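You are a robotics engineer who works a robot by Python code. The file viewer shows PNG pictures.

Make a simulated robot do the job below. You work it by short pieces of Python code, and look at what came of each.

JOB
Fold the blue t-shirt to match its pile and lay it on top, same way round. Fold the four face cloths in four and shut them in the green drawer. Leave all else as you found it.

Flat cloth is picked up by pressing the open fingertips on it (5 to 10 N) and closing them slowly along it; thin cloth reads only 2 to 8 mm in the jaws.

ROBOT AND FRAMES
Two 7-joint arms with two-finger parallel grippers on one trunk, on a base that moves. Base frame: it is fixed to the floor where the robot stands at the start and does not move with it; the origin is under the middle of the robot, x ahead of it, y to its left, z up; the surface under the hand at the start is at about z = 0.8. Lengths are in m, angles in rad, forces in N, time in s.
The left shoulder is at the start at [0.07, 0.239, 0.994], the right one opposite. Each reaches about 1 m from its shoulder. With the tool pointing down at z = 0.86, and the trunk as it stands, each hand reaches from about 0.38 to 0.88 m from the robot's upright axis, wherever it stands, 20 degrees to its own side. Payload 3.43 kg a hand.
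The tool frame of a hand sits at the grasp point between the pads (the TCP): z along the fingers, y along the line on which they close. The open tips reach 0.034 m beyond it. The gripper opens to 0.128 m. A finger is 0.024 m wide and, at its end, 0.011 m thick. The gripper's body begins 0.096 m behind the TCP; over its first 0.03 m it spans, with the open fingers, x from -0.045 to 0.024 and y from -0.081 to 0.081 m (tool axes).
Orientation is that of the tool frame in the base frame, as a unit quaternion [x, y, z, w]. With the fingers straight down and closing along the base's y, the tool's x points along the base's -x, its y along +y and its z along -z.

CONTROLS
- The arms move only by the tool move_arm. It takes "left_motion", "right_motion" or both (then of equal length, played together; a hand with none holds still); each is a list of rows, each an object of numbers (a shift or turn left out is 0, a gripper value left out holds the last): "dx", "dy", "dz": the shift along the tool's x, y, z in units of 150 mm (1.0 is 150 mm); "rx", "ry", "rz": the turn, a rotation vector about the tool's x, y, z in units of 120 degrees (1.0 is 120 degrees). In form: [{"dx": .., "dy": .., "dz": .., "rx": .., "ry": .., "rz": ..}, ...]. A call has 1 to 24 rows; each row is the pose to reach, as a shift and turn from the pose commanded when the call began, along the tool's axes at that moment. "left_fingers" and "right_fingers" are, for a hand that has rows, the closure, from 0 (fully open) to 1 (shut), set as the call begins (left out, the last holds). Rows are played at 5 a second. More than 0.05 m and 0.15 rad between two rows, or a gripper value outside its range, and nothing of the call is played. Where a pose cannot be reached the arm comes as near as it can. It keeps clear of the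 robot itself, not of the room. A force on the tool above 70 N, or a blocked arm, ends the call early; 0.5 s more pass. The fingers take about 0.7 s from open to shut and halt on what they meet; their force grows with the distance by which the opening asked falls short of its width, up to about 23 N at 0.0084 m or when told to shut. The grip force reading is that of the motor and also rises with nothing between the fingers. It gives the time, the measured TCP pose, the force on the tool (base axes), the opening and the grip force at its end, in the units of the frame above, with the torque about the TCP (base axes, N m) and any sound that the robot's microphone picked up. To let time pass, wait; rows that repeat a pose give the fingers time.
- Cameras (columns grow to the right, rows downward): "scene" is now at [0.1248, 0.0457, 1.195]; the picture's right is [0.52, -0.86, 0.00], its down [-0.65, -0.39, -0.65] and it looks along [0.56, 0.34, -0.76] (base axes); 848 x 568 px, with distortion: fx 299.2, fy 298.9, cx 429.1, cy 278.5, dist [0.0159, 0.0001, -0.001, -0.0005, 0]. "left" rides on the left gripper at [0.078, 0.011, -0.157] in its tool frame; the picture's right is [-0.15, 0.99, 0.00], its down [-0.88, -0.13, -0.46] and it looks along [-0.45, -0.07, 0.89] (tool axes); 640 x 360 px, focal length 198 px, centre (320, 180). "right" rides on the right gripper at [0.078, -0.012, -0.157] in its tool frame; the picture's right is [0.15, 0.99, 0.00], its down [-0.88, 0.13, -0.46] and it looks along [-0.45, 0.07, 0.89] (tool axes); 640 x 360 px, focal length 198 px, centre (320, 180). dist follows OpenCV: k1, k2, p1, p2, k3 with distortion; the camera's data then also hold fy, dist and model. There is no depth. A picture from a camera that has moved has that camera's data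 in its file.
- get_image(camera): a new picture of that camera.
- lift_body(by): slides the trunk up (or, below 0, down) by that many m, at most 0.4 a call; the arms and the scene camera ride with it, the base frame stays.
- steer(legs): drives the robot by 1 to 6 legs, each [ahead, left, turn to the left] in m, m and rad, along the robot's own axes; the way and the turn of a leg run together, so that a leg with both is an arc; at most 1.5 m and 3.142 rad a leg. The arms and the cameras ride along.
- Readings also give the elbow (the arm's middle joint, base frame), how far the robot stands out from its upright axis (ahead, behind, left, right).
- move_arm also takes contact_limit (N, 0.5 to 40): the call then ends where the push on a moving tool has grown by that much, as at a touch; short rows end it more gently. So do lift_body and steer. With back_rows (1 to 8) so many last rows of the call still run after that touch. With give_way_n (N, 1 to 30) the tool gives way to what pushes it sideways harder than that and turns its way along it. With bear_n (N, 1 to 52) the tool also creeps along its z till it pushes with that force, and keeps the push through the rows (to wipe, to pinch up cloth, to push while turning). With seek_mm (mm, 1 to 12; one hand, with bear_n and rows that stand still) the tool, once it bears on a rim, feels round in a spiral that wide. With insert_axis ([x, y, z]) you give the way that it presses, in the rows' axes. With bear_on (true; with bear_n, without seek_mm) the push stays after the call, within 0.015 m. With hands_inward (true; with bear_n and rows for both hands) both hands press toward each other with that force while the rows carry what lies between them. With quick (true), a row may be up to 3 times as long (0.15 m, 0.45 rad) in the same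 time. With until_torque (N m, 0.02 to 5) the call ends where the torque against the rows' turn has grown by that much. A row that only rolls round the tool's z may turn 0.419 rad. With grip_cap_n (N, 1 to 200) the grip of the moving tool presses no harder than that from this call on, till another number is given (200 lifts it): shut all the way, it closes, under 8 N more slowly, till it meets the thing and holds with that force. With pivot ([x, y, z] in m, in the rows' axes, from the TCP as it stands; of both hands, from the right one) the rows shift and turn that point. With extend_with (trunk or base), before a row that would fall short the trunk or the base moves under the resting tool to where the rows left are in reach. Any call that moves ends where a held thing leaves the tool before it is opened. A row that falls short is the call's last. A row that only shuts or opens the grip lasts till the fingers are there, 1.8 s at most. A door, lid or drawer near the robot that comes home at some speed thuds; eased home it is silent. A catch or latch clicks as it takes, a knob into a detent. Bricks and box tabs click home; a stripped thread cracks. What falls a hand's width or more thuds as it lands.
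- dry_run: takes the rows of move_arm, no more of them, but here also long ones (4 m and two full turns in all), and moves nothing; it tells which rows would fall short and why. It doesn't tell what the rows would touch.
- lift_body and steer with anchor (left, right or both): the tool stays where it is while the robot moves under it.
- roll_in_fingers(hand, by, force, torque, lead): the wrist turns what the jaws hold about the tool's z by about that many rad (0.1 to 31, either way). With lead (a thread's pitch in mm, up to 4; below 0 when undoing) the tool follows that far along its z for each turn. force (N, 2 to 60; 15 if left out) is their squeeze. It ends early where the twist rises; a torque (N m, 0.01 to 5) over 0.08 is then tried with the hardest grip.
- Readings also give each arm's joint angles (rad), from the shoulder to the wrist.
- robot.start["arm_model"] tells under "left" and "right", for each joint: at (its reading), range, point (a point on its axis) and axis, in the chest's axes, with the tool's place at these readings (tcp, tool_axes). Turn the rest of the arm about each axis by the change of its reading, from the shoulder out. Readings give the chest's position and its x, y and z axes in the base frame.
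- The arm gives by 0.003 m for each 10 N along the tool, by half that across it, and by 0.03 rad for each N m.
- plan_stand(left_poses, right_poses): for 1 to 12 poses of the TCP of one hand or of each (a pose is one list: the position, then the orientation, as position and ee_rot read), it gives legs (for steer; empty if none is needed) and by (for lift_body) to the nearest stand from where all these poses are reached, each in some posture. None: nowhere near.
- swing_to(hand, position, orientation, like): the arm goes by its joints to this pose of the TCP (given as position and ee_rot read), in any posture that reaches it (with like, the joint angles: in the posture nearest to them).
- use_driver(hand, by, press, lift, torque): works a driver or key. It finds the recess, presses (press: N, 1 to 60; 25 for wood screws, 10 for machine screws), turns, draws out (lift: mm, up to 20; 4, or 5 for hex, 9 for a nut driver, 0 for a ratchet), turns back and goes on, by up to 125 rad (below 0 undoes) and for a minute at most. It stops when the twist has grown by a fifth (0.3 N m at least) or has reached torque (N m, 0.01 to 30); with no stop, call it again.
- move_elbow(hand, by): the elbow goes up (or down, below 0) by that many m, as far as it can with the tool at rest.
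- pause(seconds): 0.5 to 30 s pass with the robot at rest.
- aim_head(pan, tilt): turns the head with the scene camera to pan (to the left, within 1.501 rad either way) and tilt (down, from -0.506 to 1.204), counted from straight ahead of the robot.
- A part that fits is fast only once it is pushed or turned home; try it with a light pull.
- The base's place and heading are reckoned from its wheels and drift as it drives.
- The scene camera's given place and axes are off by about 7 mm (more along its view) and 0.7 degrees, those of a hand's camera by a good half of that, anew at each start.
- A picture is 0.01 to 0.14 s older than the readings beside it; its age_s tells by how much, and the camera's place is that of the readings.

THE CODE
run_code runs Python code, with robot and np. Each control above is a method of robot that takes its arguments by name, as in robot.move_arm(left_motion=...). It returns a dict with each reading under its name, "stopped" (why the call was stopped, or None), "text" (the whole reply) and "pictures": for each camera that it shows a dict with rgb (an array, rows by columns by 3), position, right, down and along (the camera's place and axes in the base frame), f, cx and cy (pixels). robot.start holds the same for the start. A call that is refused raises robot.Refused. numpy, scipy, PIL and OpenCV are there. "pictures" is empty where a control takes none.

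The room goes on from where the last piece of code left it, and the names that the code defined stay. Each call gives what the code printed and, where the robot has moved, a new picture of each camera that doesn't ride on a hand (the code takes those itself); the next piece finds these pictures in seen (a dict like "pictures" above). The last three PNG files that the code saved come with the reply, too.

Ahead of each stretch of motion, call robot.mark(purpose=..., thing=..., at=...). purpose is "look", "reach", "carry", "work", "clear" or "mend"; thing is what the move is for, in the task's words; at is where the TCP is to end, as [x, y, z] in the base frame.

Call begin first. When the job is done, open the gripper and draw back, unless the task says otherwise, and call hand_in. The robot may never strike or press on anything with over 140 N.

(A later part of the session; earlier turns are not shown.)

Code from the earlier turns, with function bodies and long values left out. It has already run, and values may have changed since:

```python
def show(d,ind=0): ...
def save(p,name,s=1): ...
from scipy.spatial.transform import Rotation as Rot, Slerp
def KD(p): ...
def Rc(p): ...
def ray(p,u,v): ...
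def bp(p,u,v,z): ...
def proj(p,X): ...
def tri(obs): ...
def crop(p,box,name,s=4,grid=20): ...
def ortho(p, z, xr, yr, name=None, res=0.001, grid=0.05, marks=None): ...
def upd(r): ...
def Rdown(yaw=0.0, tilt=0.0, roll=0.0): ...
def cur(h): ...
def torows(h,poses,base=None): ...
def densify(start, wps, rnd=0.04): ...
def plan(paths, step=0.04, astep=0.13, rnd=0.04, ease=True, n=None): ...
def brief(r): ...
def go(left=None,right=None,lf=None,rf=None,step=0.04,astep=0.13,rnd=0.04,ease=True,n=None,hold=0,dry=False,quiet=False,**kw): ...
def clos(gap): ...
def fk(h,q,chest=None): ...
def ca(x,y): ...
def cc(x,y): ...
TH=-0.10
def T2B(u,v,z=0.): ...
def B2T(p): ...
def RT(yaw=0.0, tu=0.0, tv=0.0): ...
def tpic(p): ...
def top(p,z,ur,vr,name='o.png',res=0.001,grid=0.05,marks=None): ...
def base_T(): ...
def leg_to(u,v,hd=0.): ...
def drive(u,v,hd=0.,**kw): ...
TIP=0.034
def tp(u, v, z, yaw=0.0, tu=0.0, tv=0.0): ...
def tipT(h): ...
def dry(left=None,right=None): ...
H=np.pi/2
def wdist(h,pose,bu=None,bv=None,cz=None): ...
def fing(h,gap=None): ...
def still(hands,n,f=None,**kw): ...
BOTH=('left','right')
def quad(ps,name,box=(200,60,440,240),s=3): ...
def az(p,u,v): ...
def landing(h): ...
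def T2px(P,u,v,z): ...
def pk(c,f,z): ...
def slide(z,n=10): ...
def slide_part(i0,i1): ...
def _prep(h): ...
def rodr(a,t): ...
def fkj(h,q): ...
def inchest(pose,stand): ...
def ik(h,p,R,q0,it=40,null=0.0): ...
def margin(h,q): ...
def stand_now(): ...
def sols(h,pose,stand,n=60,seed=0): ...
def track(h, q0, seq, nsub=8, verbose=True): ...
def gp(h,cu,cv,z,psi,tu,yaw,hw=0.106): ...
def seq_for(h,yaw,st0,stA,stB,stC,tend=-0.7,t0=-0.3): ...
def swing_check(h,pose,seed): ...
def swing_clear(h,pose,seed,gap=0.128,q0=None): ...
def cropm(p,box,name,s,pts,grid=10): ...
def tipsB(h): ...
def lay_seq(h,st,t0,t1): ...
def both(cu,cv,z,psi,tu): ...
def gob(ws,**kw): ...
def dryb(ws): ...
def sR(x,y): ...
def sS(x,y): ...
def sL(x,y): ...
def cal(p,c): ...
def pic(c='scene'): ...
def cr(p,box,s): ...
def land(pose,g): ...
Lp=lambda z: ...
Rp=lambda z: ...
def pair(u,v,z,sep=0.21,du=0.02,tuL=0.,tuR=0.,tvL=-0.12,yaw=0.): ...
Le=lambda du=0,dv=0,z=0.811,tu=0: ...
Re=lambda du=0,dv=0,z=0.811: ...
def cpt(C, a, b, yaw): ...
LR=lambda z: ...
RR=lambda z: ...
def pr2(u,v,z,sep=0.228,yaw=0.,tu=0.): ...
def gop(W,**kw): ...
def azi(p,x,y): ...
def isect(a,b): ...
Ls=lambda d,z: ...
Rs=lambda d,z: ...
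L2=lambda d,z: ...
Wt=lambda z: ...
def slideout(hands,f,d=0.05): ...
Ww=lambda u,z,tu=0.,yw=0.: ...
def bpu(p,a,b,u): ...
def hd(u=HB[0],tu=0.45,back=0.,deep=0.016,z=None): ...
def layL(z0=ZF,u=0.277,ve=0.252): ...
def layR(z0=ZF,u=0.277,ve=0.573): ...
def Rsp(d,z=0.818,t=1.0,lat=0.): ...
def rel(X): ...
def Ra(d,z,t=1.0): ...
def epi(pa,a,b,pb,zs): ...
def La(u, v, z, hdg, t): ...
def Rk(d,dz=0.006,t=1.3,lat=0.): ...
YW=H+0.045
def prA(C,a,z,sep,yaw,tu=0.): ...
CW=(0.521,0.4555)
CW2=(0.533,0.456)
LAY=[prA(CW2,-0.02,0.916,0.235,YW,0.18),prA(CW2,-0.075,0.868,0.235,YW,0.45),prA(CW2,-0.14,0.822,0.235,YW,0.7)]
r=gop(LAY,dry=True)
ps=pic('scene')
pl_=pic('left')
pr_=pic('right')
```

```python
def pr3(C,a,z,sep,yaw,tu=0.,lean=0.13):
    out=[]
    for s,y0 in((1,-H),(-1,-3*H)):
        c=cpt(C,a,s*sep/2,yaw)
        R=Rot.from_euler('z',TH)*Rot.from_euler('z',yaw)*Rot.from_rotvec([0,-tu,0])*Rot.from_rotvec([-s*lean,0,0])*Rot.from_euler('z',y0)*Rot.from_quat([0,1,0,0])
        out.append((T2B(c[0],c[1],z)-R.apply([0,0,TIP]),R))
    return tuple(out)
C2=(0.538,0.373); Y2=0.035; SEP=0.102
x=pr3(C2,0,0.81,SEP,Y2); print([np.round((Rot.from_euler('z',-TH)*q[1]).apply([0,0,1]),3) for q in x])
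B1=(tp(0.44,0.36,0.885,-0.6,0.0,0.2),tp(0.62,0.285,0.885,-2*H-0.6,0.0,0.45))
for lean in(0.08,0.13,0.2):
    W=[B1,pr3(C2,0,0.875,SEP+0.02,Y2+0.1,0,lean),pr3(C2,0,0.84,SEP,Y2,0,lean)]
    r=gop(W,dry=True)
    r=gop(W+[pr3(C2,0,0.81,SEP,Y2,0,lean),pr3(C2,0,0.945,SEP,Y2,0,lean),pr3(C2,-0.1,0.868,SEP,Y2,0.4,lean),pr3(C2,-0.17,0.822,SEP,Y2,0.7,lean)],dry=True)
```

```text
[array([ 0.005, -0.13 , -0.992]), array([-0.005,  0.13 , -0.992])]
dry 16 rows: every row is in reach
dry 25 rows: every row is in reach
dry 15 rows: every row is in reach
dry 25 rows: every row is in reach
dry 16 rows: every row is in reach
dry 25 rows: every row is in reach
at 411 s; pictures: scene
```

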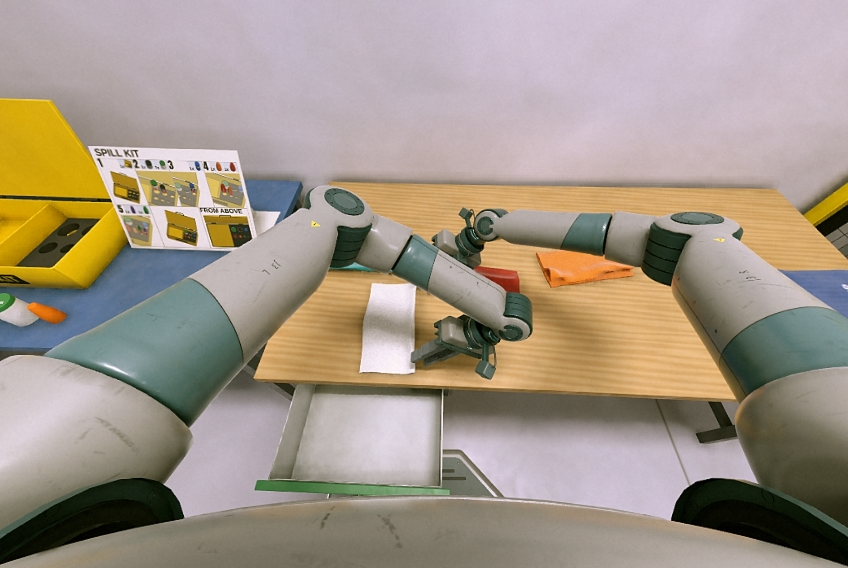

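```python
LEAN=0.11; G2=0.062
W=[B1,pr3(C2,0,0.878,SEP+0.02,Y2+0.1,0,LEAN),pr3(C2,0,0.845,SEP,Y2,0,LEAN)]
A3=pr3(C2,0,0.81,SEP,Y2,0,LEAN)
robot.mark(purpose="reach",thing="white face cloth",at=[float(x) for x in A3[0][0]])
gop(W,lf=clos(G2),rf=clos(G2))
ps=pic('scene'); pl_=pic('left'); pr_=pic('right')
mk=land(A3[0],G2)+land(A3[1],G2)
top(ps,0.806,(0.36,0.72),(0.2,0.56),'a.png',0.0005,marks=mk); top(pl_,0.806,(0.36,0.72),(0.2,0.56),'b.png',0.0005,marks=mk); top(pr_,0.806,(0.36,0.72),(0.2,0.56),'c.png',0.0005,marks=mk)
```

```text
t=415.6 | l [0.5761 0.3714 0.8798] F[ 0.3  0.1 -0.4] gap 0.0615 gf 0.0 | r [0.5687 0.2615 0.8787] F[-0.7  0.2  0. ] gap 0.0615 gf 0.1 
   > left joints allow a turn about the tool's z of: [2.967, -3.316]
   > right joints allow a turn about the tool's z of: [3.84, -2.967]
at 416 s; pictures: scene, a.png, b.png, c.png
```

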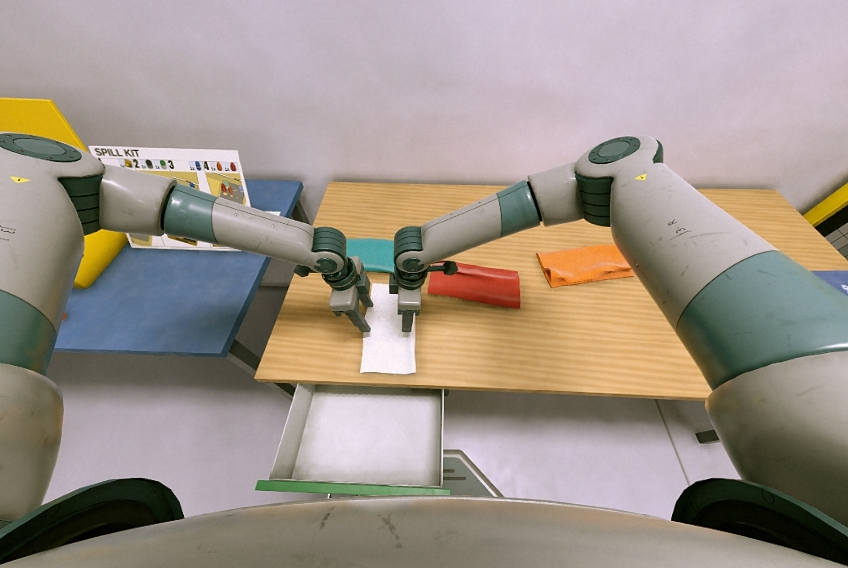

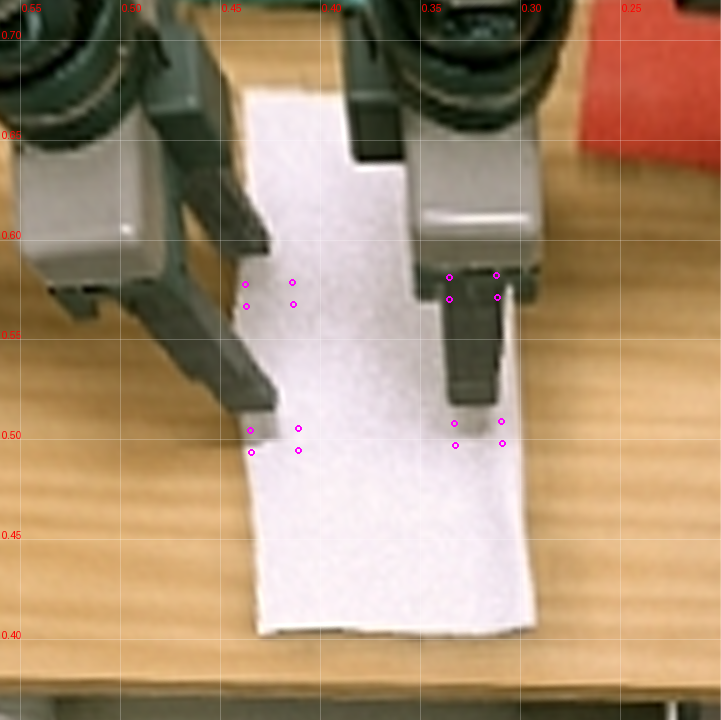

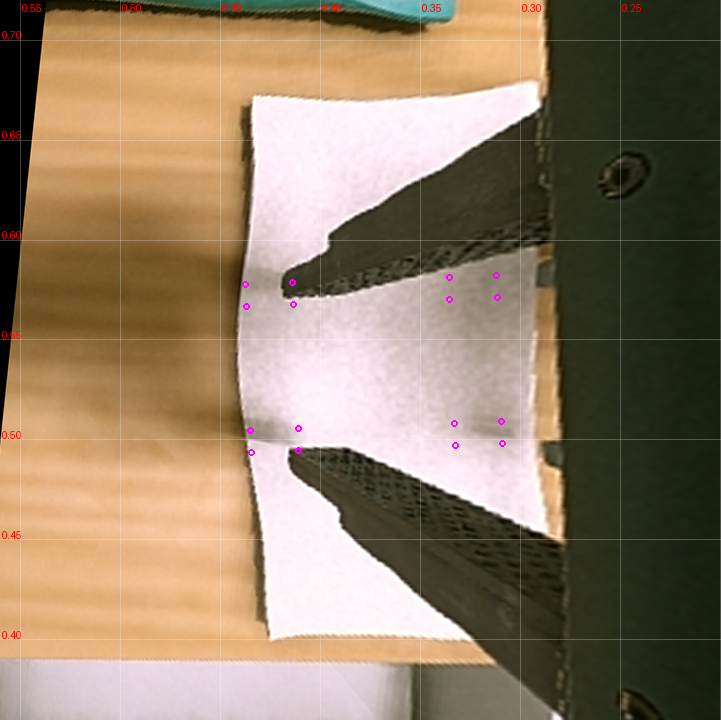

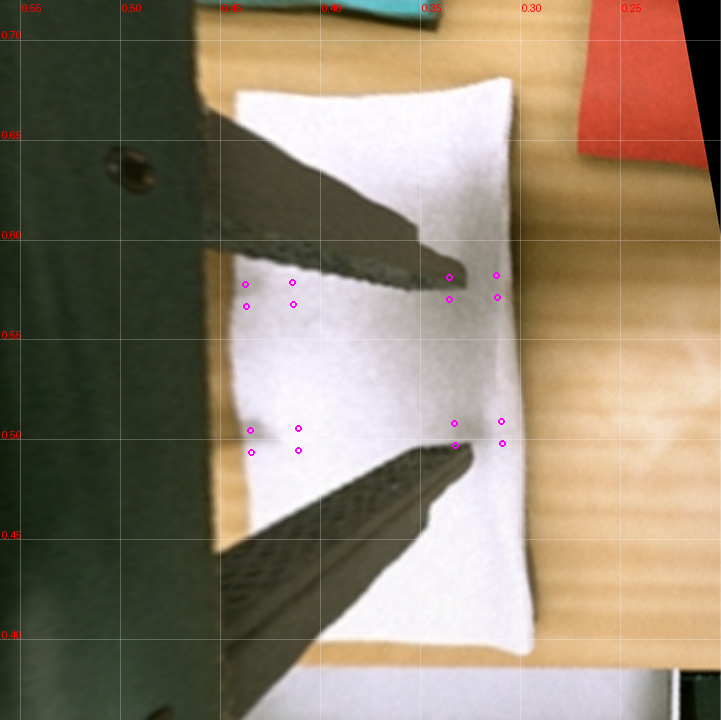

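```python
C2=(0.537,0.3715); Y2=0.015; SEP=0.099
gop([pr3(C2,0,0.812,SEP,Y2,0,LEAN)],step=0.015)
robot.mark(purpose="work",thing="white face cloth",at=[float(x) for x in pr3(C2,0,0.808,SEP,Y2,0,LEAN)[0][0]])
still(BOTH,3,bear_n=8)
print(tipT('left'),tipT('right'))
still(BOTH,5,f=1.0,bear_n=8,grip_cap_n=7)
print(tipT('left'),tipT('right'))
ps=pic('scene'); pl_=pic('left'); pr_=pic('right')
crop(ps,(320,260,460,390),'a.png',6,20);crop(pl_,(200,60,440,240),'b.png',4,20); crop(pr_,(200,60,440,240),'c.png',4,20)
```

```text
t=416.9 | l [0.5755 0.3696 0.8459] F[-0.3  0.2 -0.4] gap 0.0615 gf 0.1 | r [0.5678 0.2642 0.8477] F[-0.7  1.5  5.5] gap 0.0615 gf 0.0 
   > left joints allow a turn about the tool's z of: [2.967, -3.491]
   > right joints allow a turn about the tool's z of: [3.84, -2.967]
t=417.8 | l [0.5754 0.3685 0.8404] F[0.3 1.9 6.2] gap 0.0615 gf 0.1 | r [0.5675 0.2644 0.8472] F[-0.5  1.8  6.7] gap 0.0615 gf 0.1 
   > left joints allow a turn about the tool's z of: [2.967, -3.491]
   > right joints allow a turn about the tool's z of: [3.84, -2.967]
[0.5359 0.4204 0.8066] [0.5383 0.3236 0.8134]
t=423.3 | l [0.5764 0.3669 0.8404] F[ 0.1 -1.4  7.5] gap 0.0171 gf 6.2 | r [0.5679 0.2639 0.8415] F[ 1.  -0.3  8.6] gap 0.0147 gf 5.6 
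   > left joints allow a turn about the tool's z of: [2.967, -3.491]
   > right joints allow a turn about the tool's z of: [3.84, -2.967]
[0.5371 0.4187 0.8066] [0.5386 0.3231 0.8077]
at 423 s; pictures: scene, a.png, b.png, c.png
```

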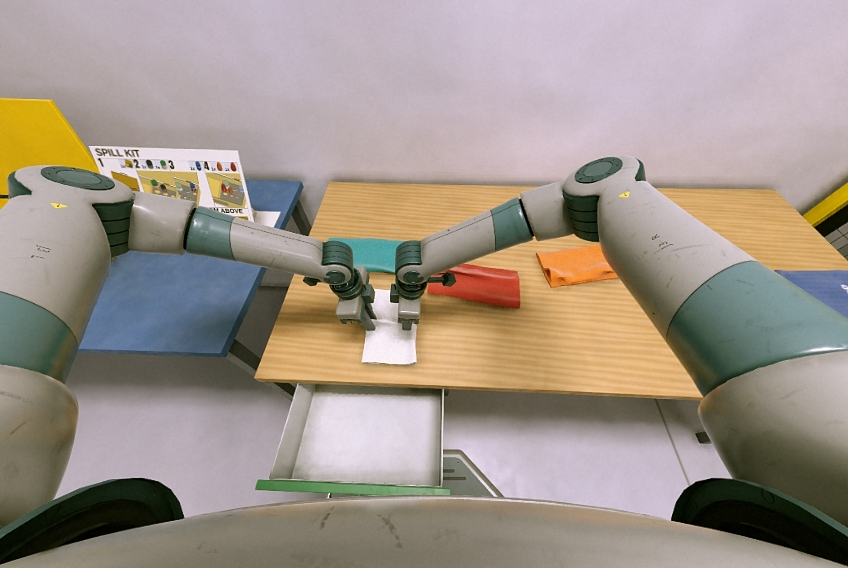

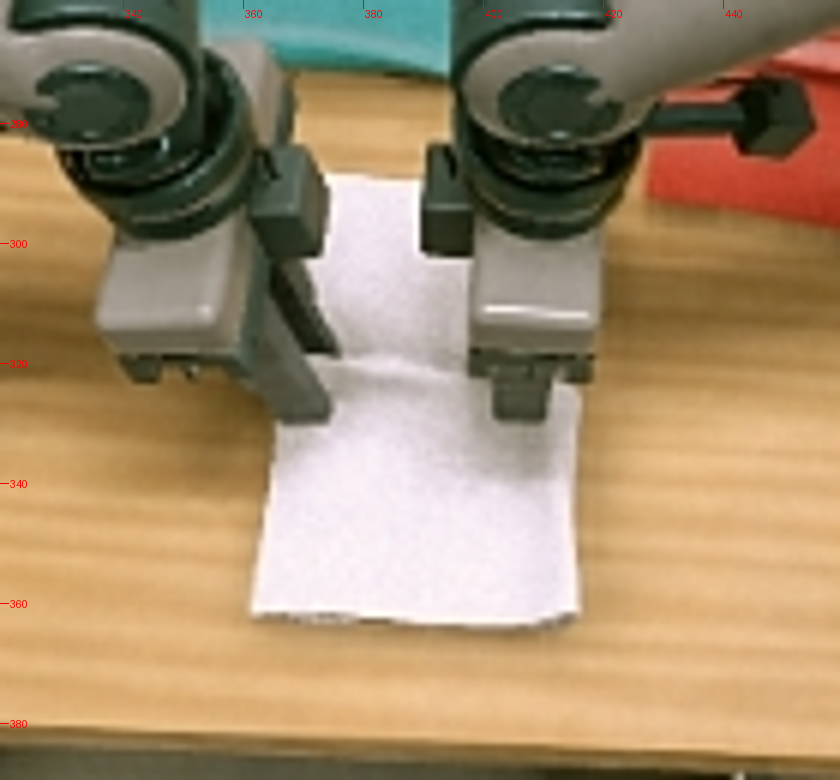

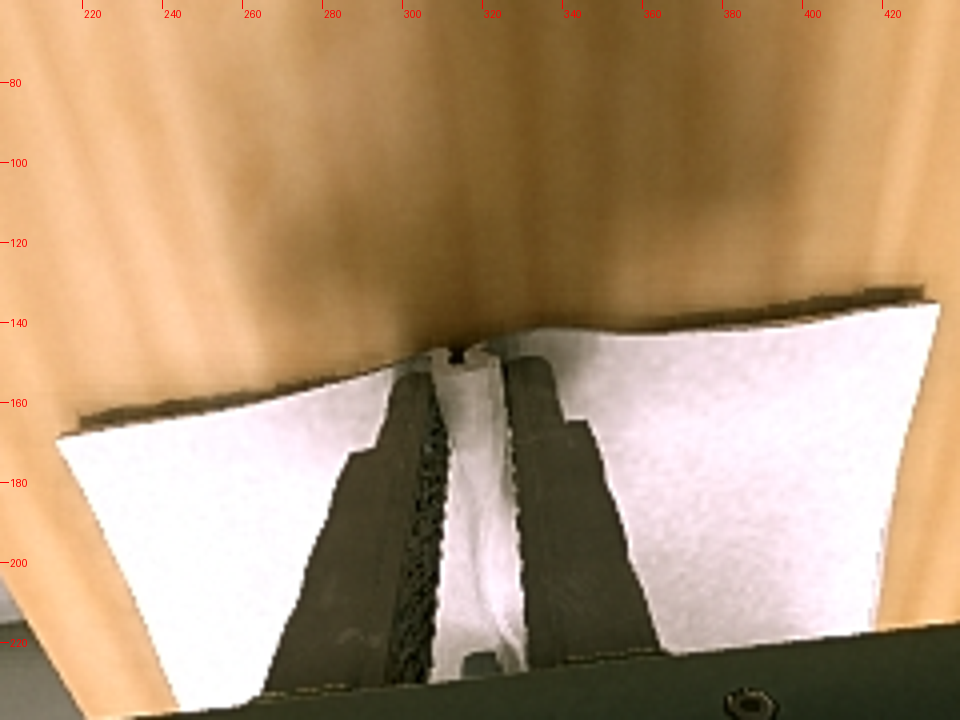

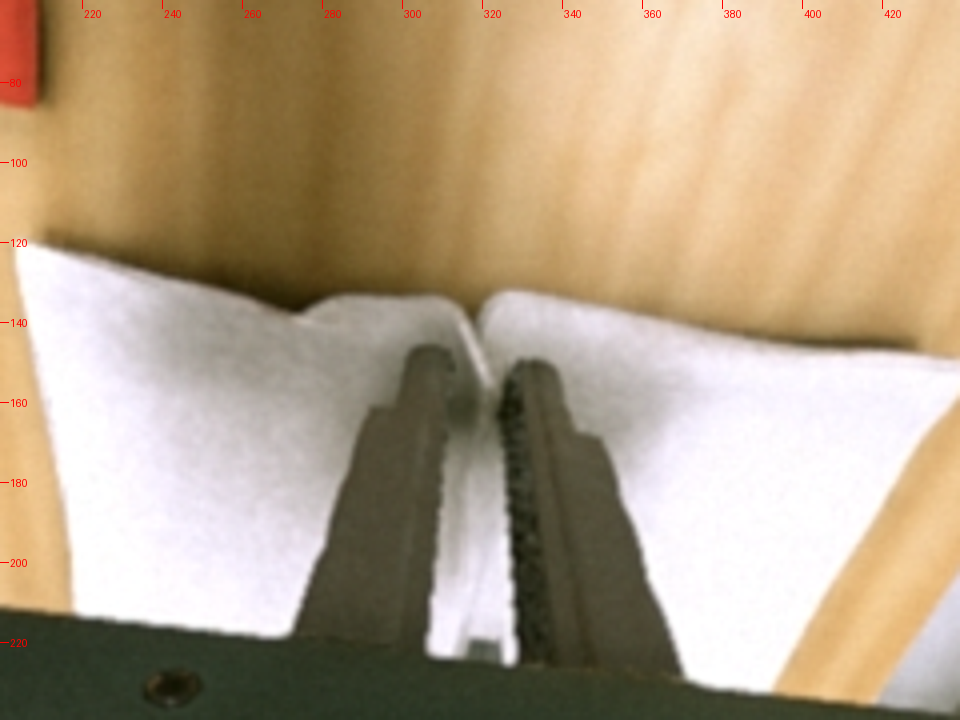

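```python
crop(pl_,(280,125,360,195),'b.png',12,10); crop(pr_,(280,120,360,190),'c.png',12,10)
print(robot.get_image(camera='left').keys())
```

```text
dict_keys(['stopped', 'text', 'taken', 'pictures'])
at 423 s; pictures: b.png, c.png
```

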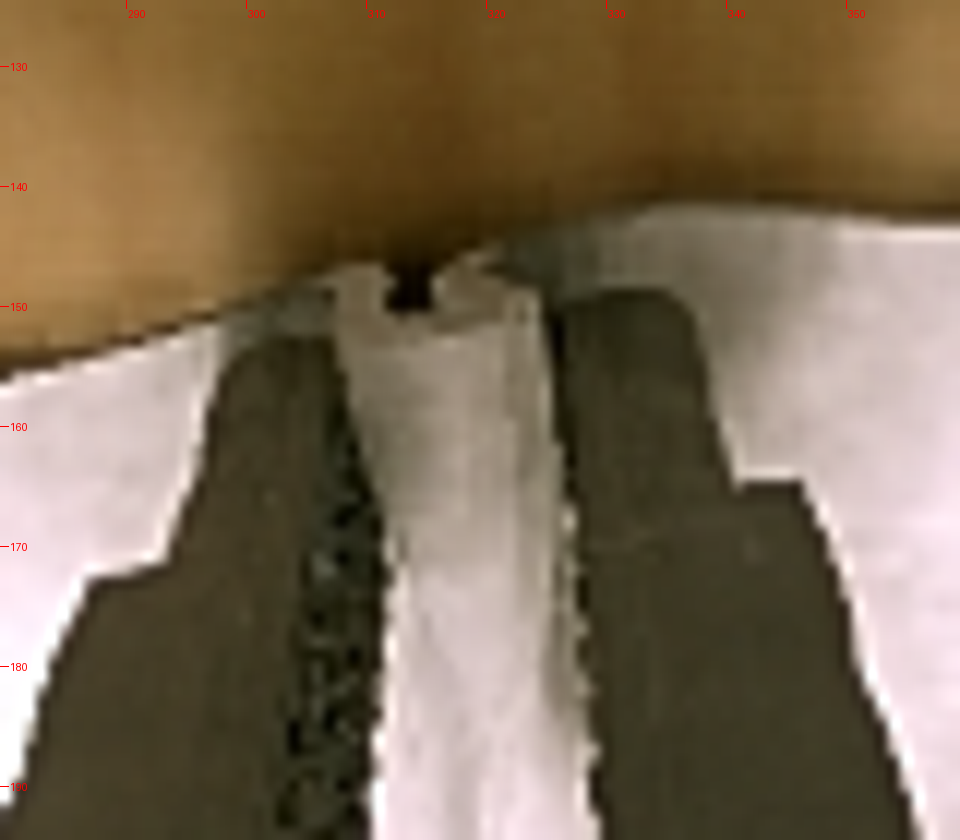

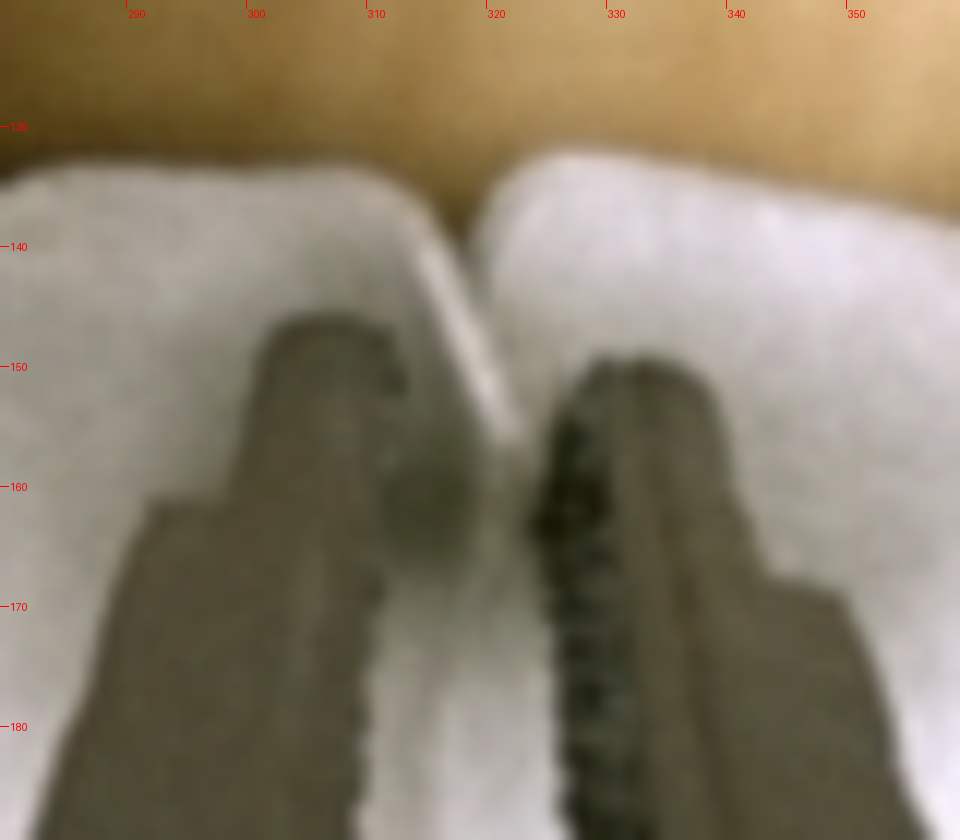

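```python
still(BOTH,3,f=1.0,bear_n=7,grip_cap_n=200)
pl_=pic('left'); pr_=pic('right')
crop(pl_,(280,125,360,195),'b.png',10,10); crop(pr_,(280,120,360,190),'c.png',10,10)
```

```text
t=424.5 | l [0.5766 0.3667 0.8405] F[ 0.1 -1.2  8.1] gap 0.0126 gf 20.0 | r [0.5681 0.264  0.8418] F[1.1 0.3 6.6] gap 0.0072 gf 21.5 
   > left joints allow a turn about the tool's z of: [2.967, -3.491]
   > right joints allow a turn about the tool's z of: [3.84, -2.967]
at 425 s; pictures: scene, b.png, c.png
```

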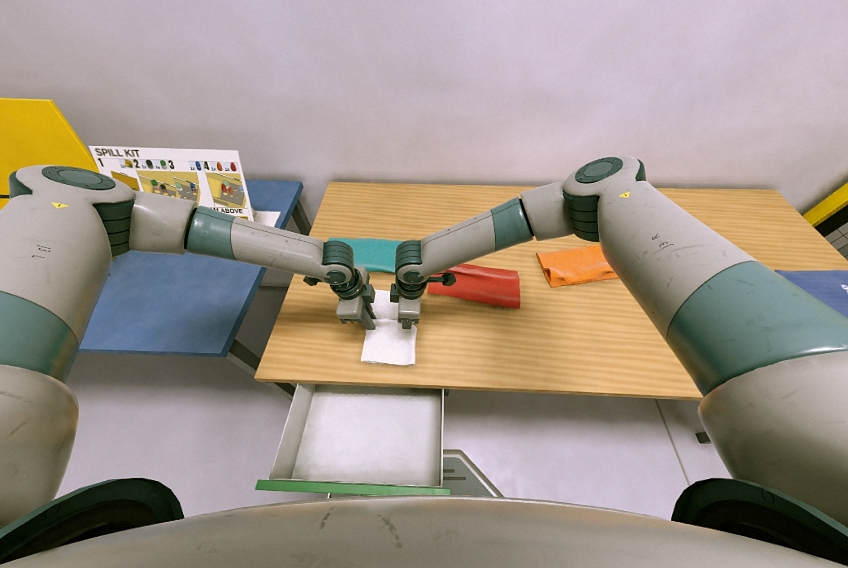

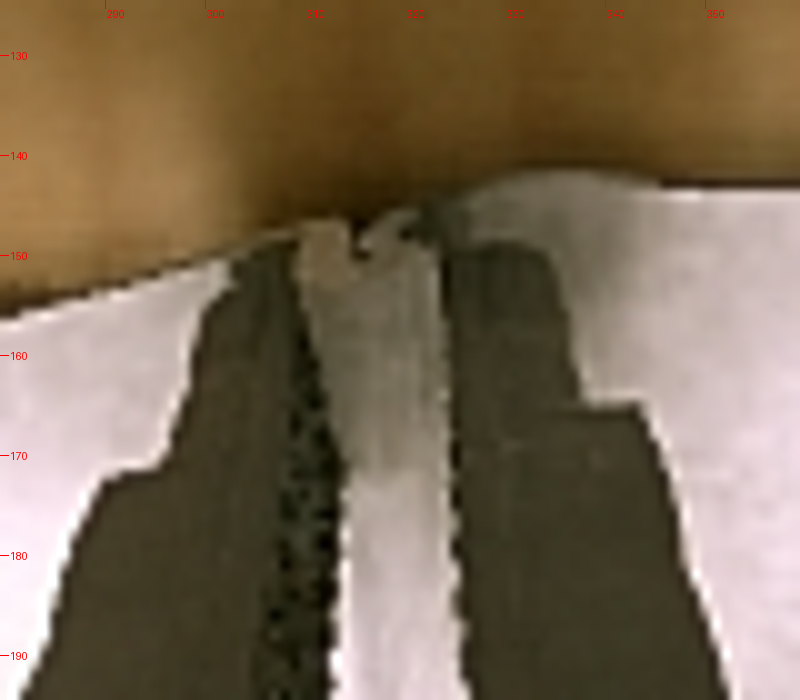

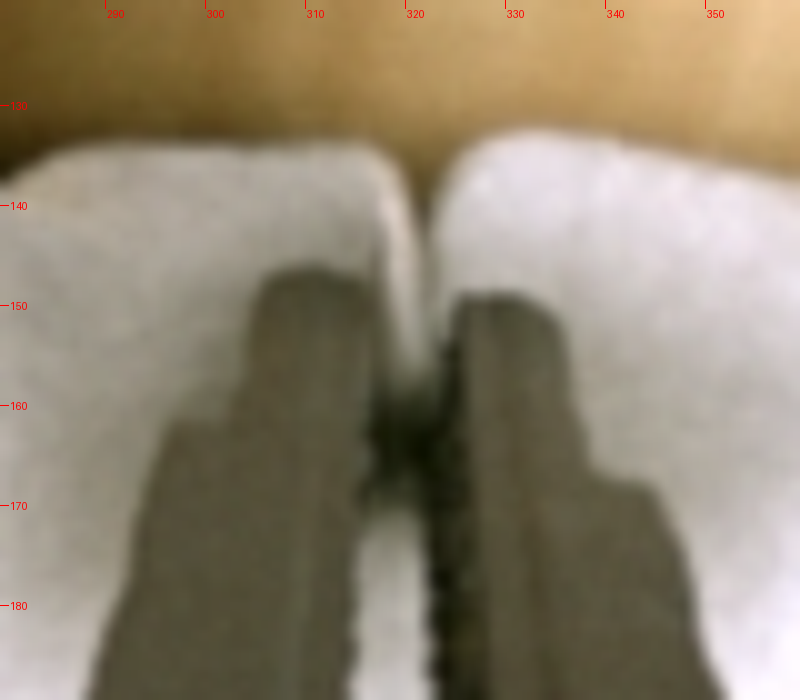

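```python
C3=(0.50,0.38)
robot.mark(purpose="work",thing="white face cloth",at=[float(x) for x in pr3(C3,0,0.948,SEP,0,0,LEAN)[0][0]])
gop([pr3(C2,0,0.88,SEP-0.002,Y2,0,LEAN),pr3(C3,0,0.948,SEP-0.002,0,0,LEAN)],lf=1,rf=1,grip_cap_n=200,step=0.025)
ps=pic('scene'); pl_=pic('left'); pr_=pic('right')
crop(ps,(300,250,460,390),'a.png',6,20);crop(pl_,(240,80,400,220),'b.png',6,20); crop(pr_,(240,80,400,220),'c.png',6,20)
```

```text
t=426.6 | l [0.5404 0.3811 0.9786] F[ 0.   0.  -1.4] gap 0.0096 gf 22.6 | r [0.5297 0.2766 0.9787] F[-0.4  0.2 -0.5] gap 0.0066 gf 19.2 
   > left joints allow a turn about the tool's z of: [2.967, -3.142]
   > right joints allow a turn about the tool's z of: [2.793, -3.142]
at 427 s; pictures: scene, a.png, b.png, c.png
```

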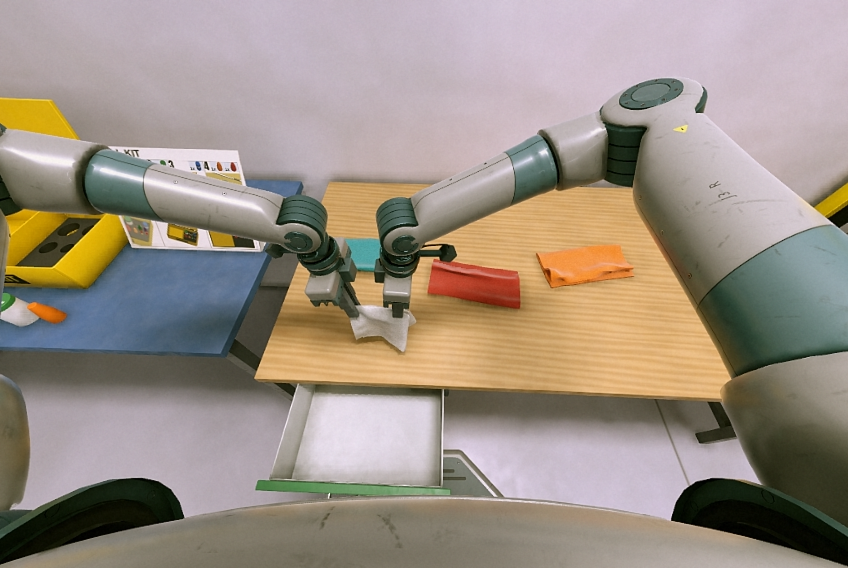

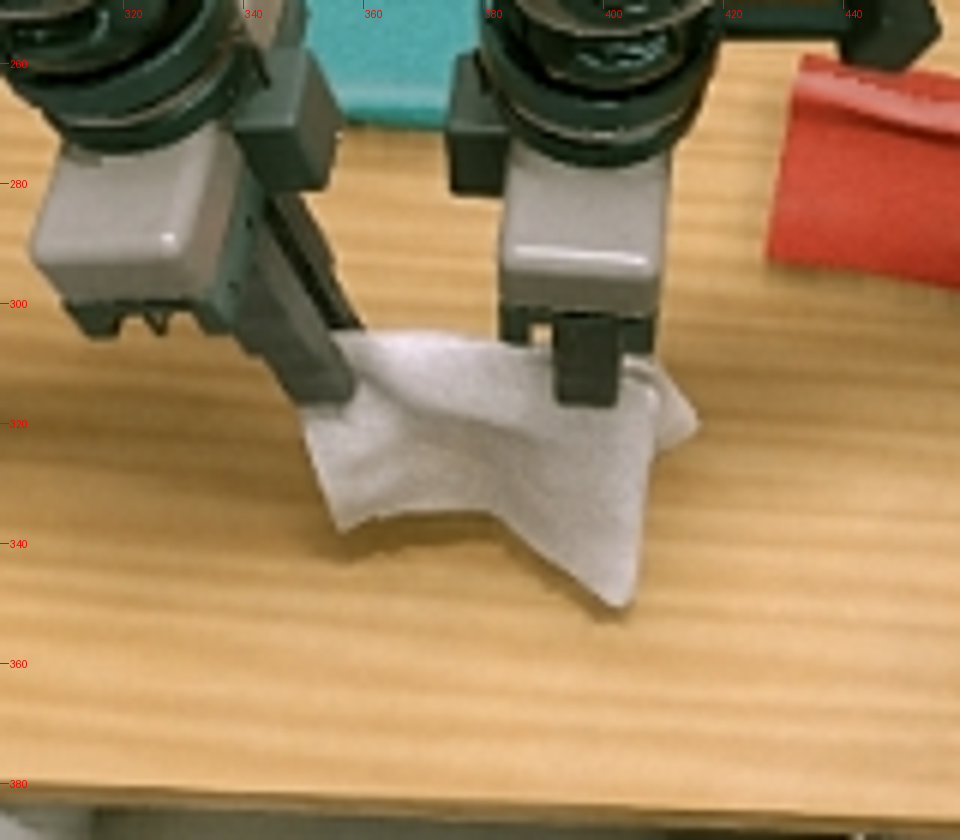

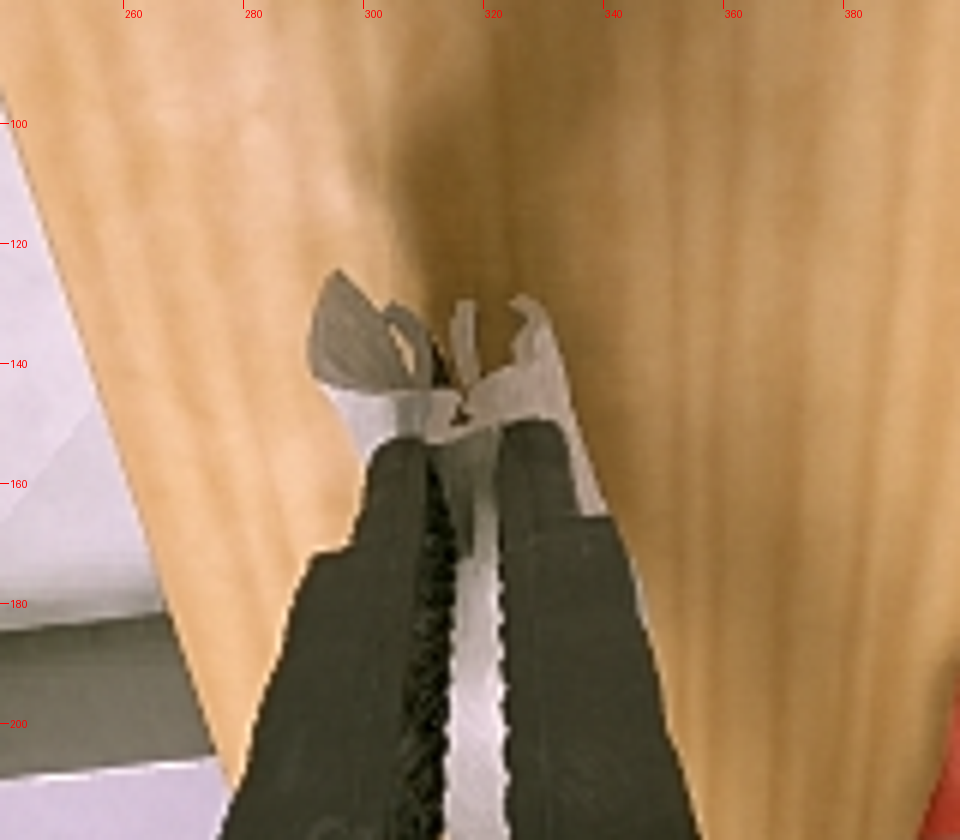

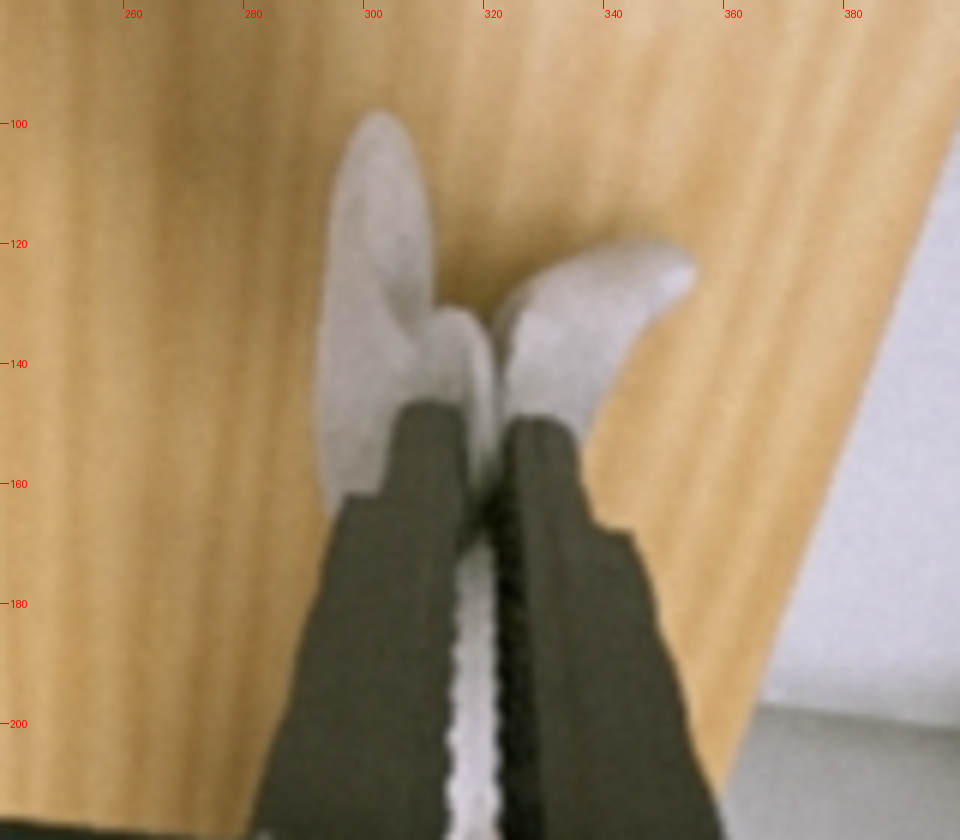

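```python
def q3(u,z,tu,sep=0.103,lean=0.06,v=0.385): return pr3((u,v),0,z,sep,0,tu,lean)
L1=[q3(0.505,0.942,0.45,v=0.382)]
L2=[q3(0.475,0.905,0.62),q3(0.42,0.862,0.78),q3(0.362,0.822,0.9)]
r=gop(L1+L2,dry=True)
```

```text
dry 10 rows: every row is in reach
at 429 s; pictures: scene
```

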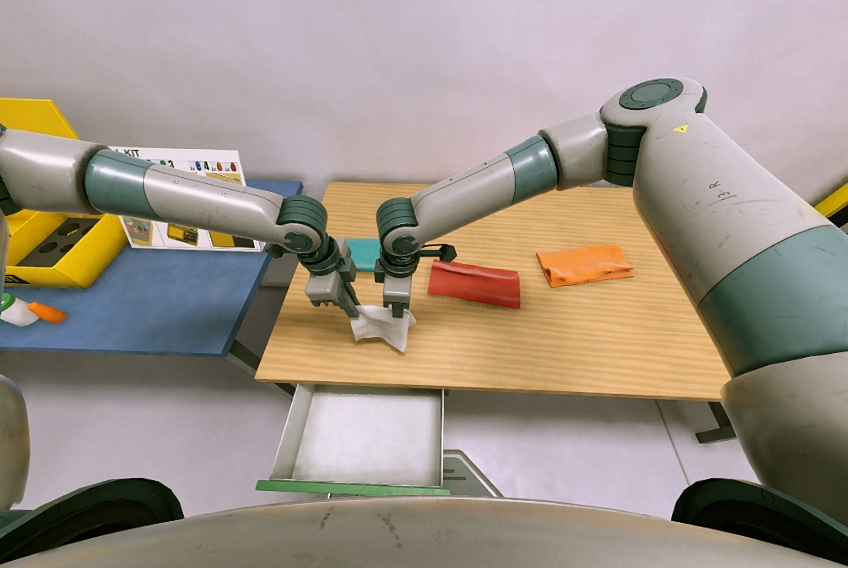

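```python
robot.mark(purpose="work",thing="white face cloth",at=[float(x) for x in L2[-1][0][0]])
gop([q3(0.50,0.938,0.5,v=0.382)],step=0.025)
ps=pic('scene'); pl_=pic('left'); pr_=pic('right')
crop(ps,(300,250,460,390),'a.png',6,20);crop(pl_,(220,60,420,220),'b.png',5,20); crop(pr_,(220,60,420,220),'c.png',5,20)
```

```text
t=430.9 | l [0.5255 0.3841 0.9679] F[ 0.6 -4.  -1.2] gap 0.0093 gf 21.7 | r [0.5138 0.2787 0.9677] F[-0.5  3.6 -0.9] gap 0.0060 gf 17.6 
   > left joints allow a turn about the tool's z of: [2.618, -2.967]
   > right joints allow a turn about the tool's z of: [2.967, -1.745]
at 431 s; pictures: scene, a.png, b.png, c.png
```

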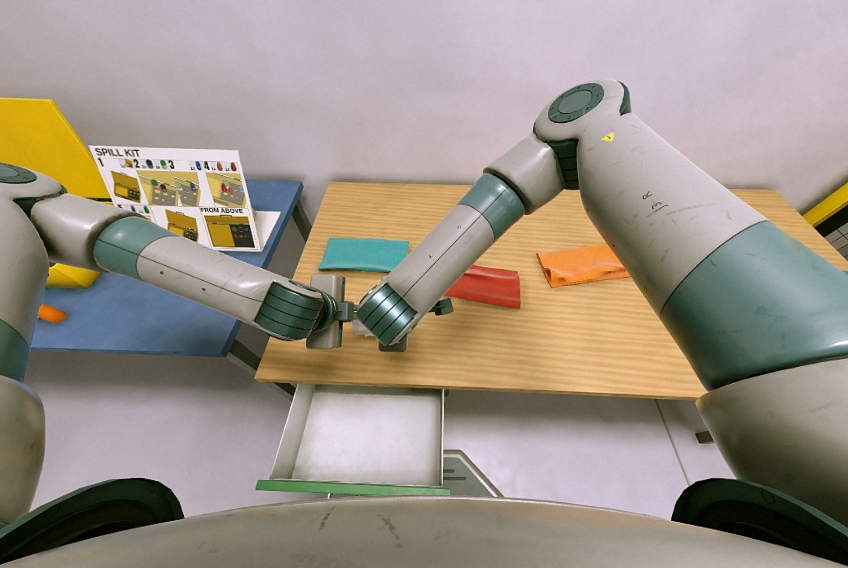

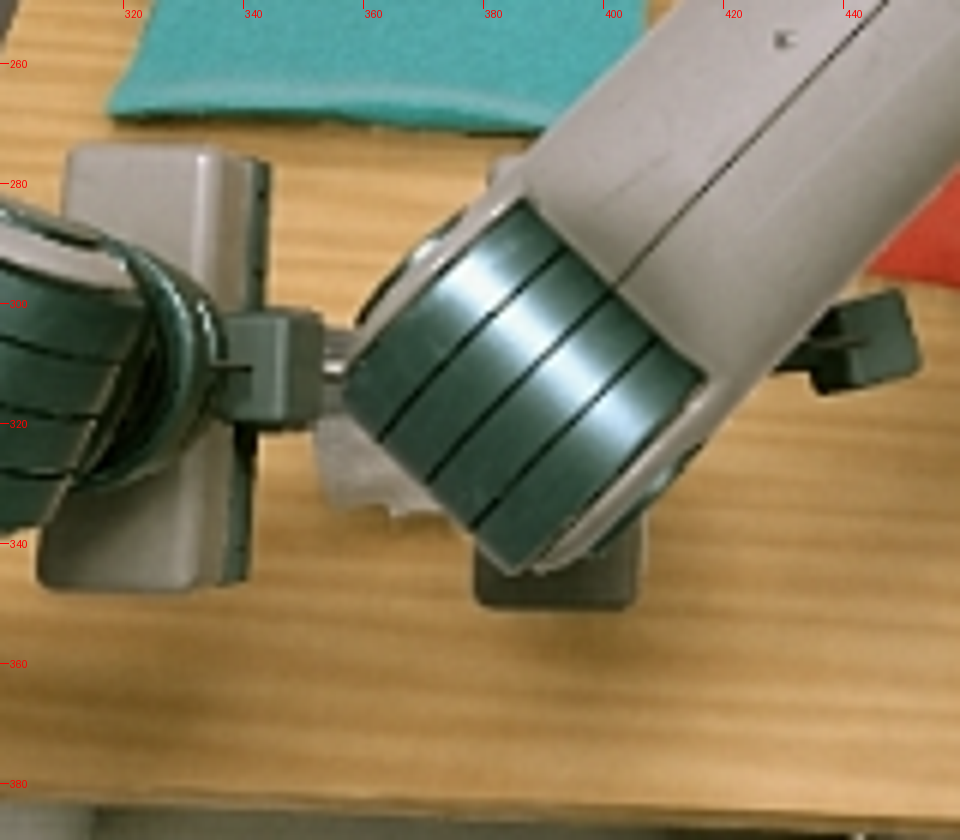

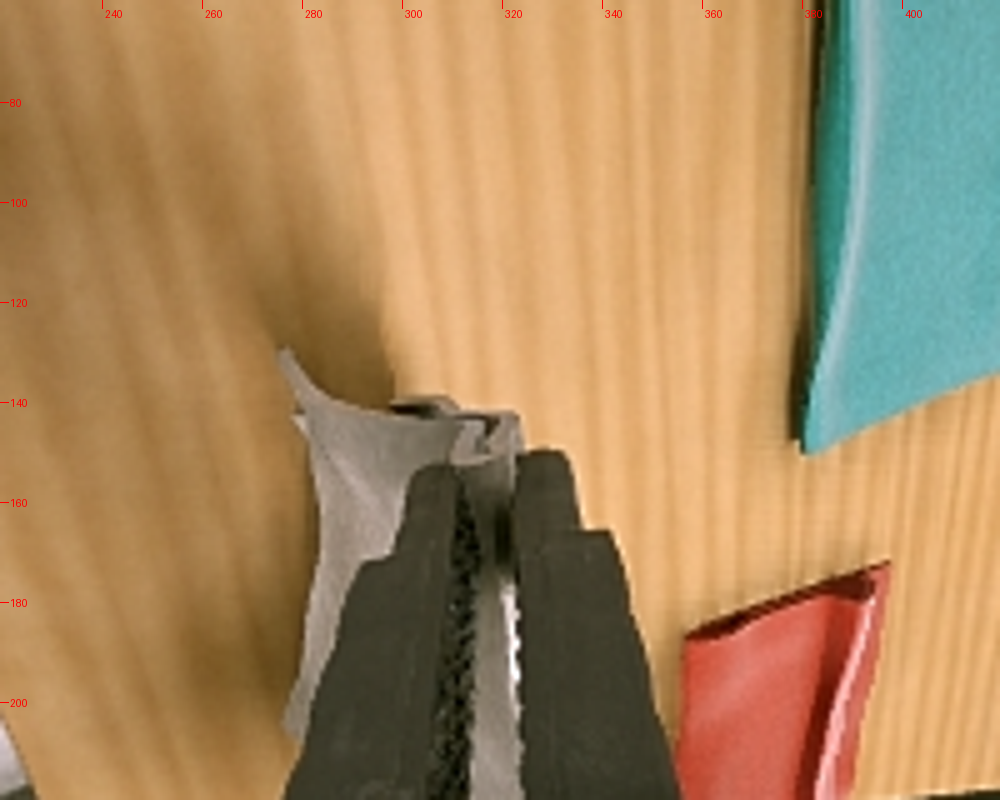

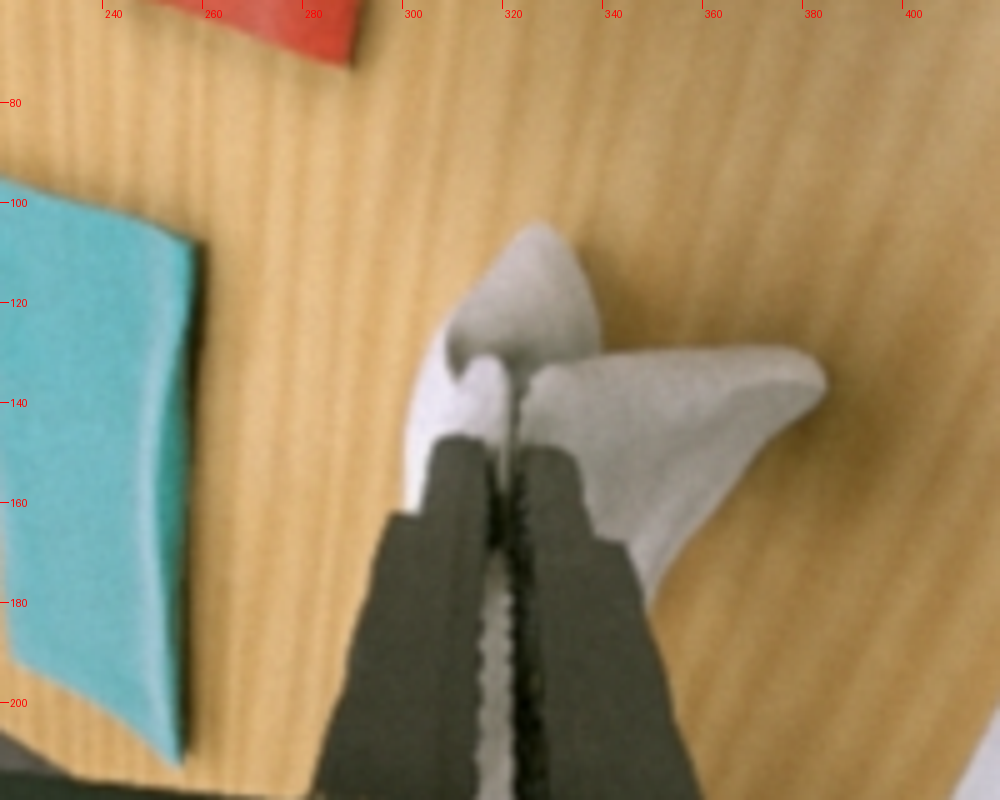

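```python
L2=[q3(0.565,0.932,0.6,0.101,0.07),q3(0.505,0.907,0.68,0.101,0.07),q3(0.44,0.872,0.78,0.101,0.07),q3(0.362,0.822,0.9,0.101,0.07)]
r=gop(L2,dry=True)
if 'every row' in r['text']:
    gop(L2,step=0.025,lf=1,rf=1)
    ps=pic('scene'); pl_=pic('left'); pr_=pic('right')
    top(ps,0.81,(0.28,0.60),(0.22,0.54),'a.png',0.0004);crop(pl_,(200,60,440,240),'b.png',4,20); crop(pr_,(200,60,440,240),'c.png',4,20)
```

```text
dry 9 rows: every row is in reach
t=436.5 | l [0.3767 0.4024 0.8432] F[ 0.5 -4.1 -0.9] gap 0.0090 gf 21.4 | r [0.3658 0.2962 0.8441] F[-0.6  3.1 -1.6] gap 0.0057 gf 17.3 
   > left joints allow a turn about the tool's z of: [2.618, -2.967]
   > right joints allow a turn about the tool's z of: [2.967, -2.618]
at 436 s; pictures: scene, a.png, b.png, c.png
```

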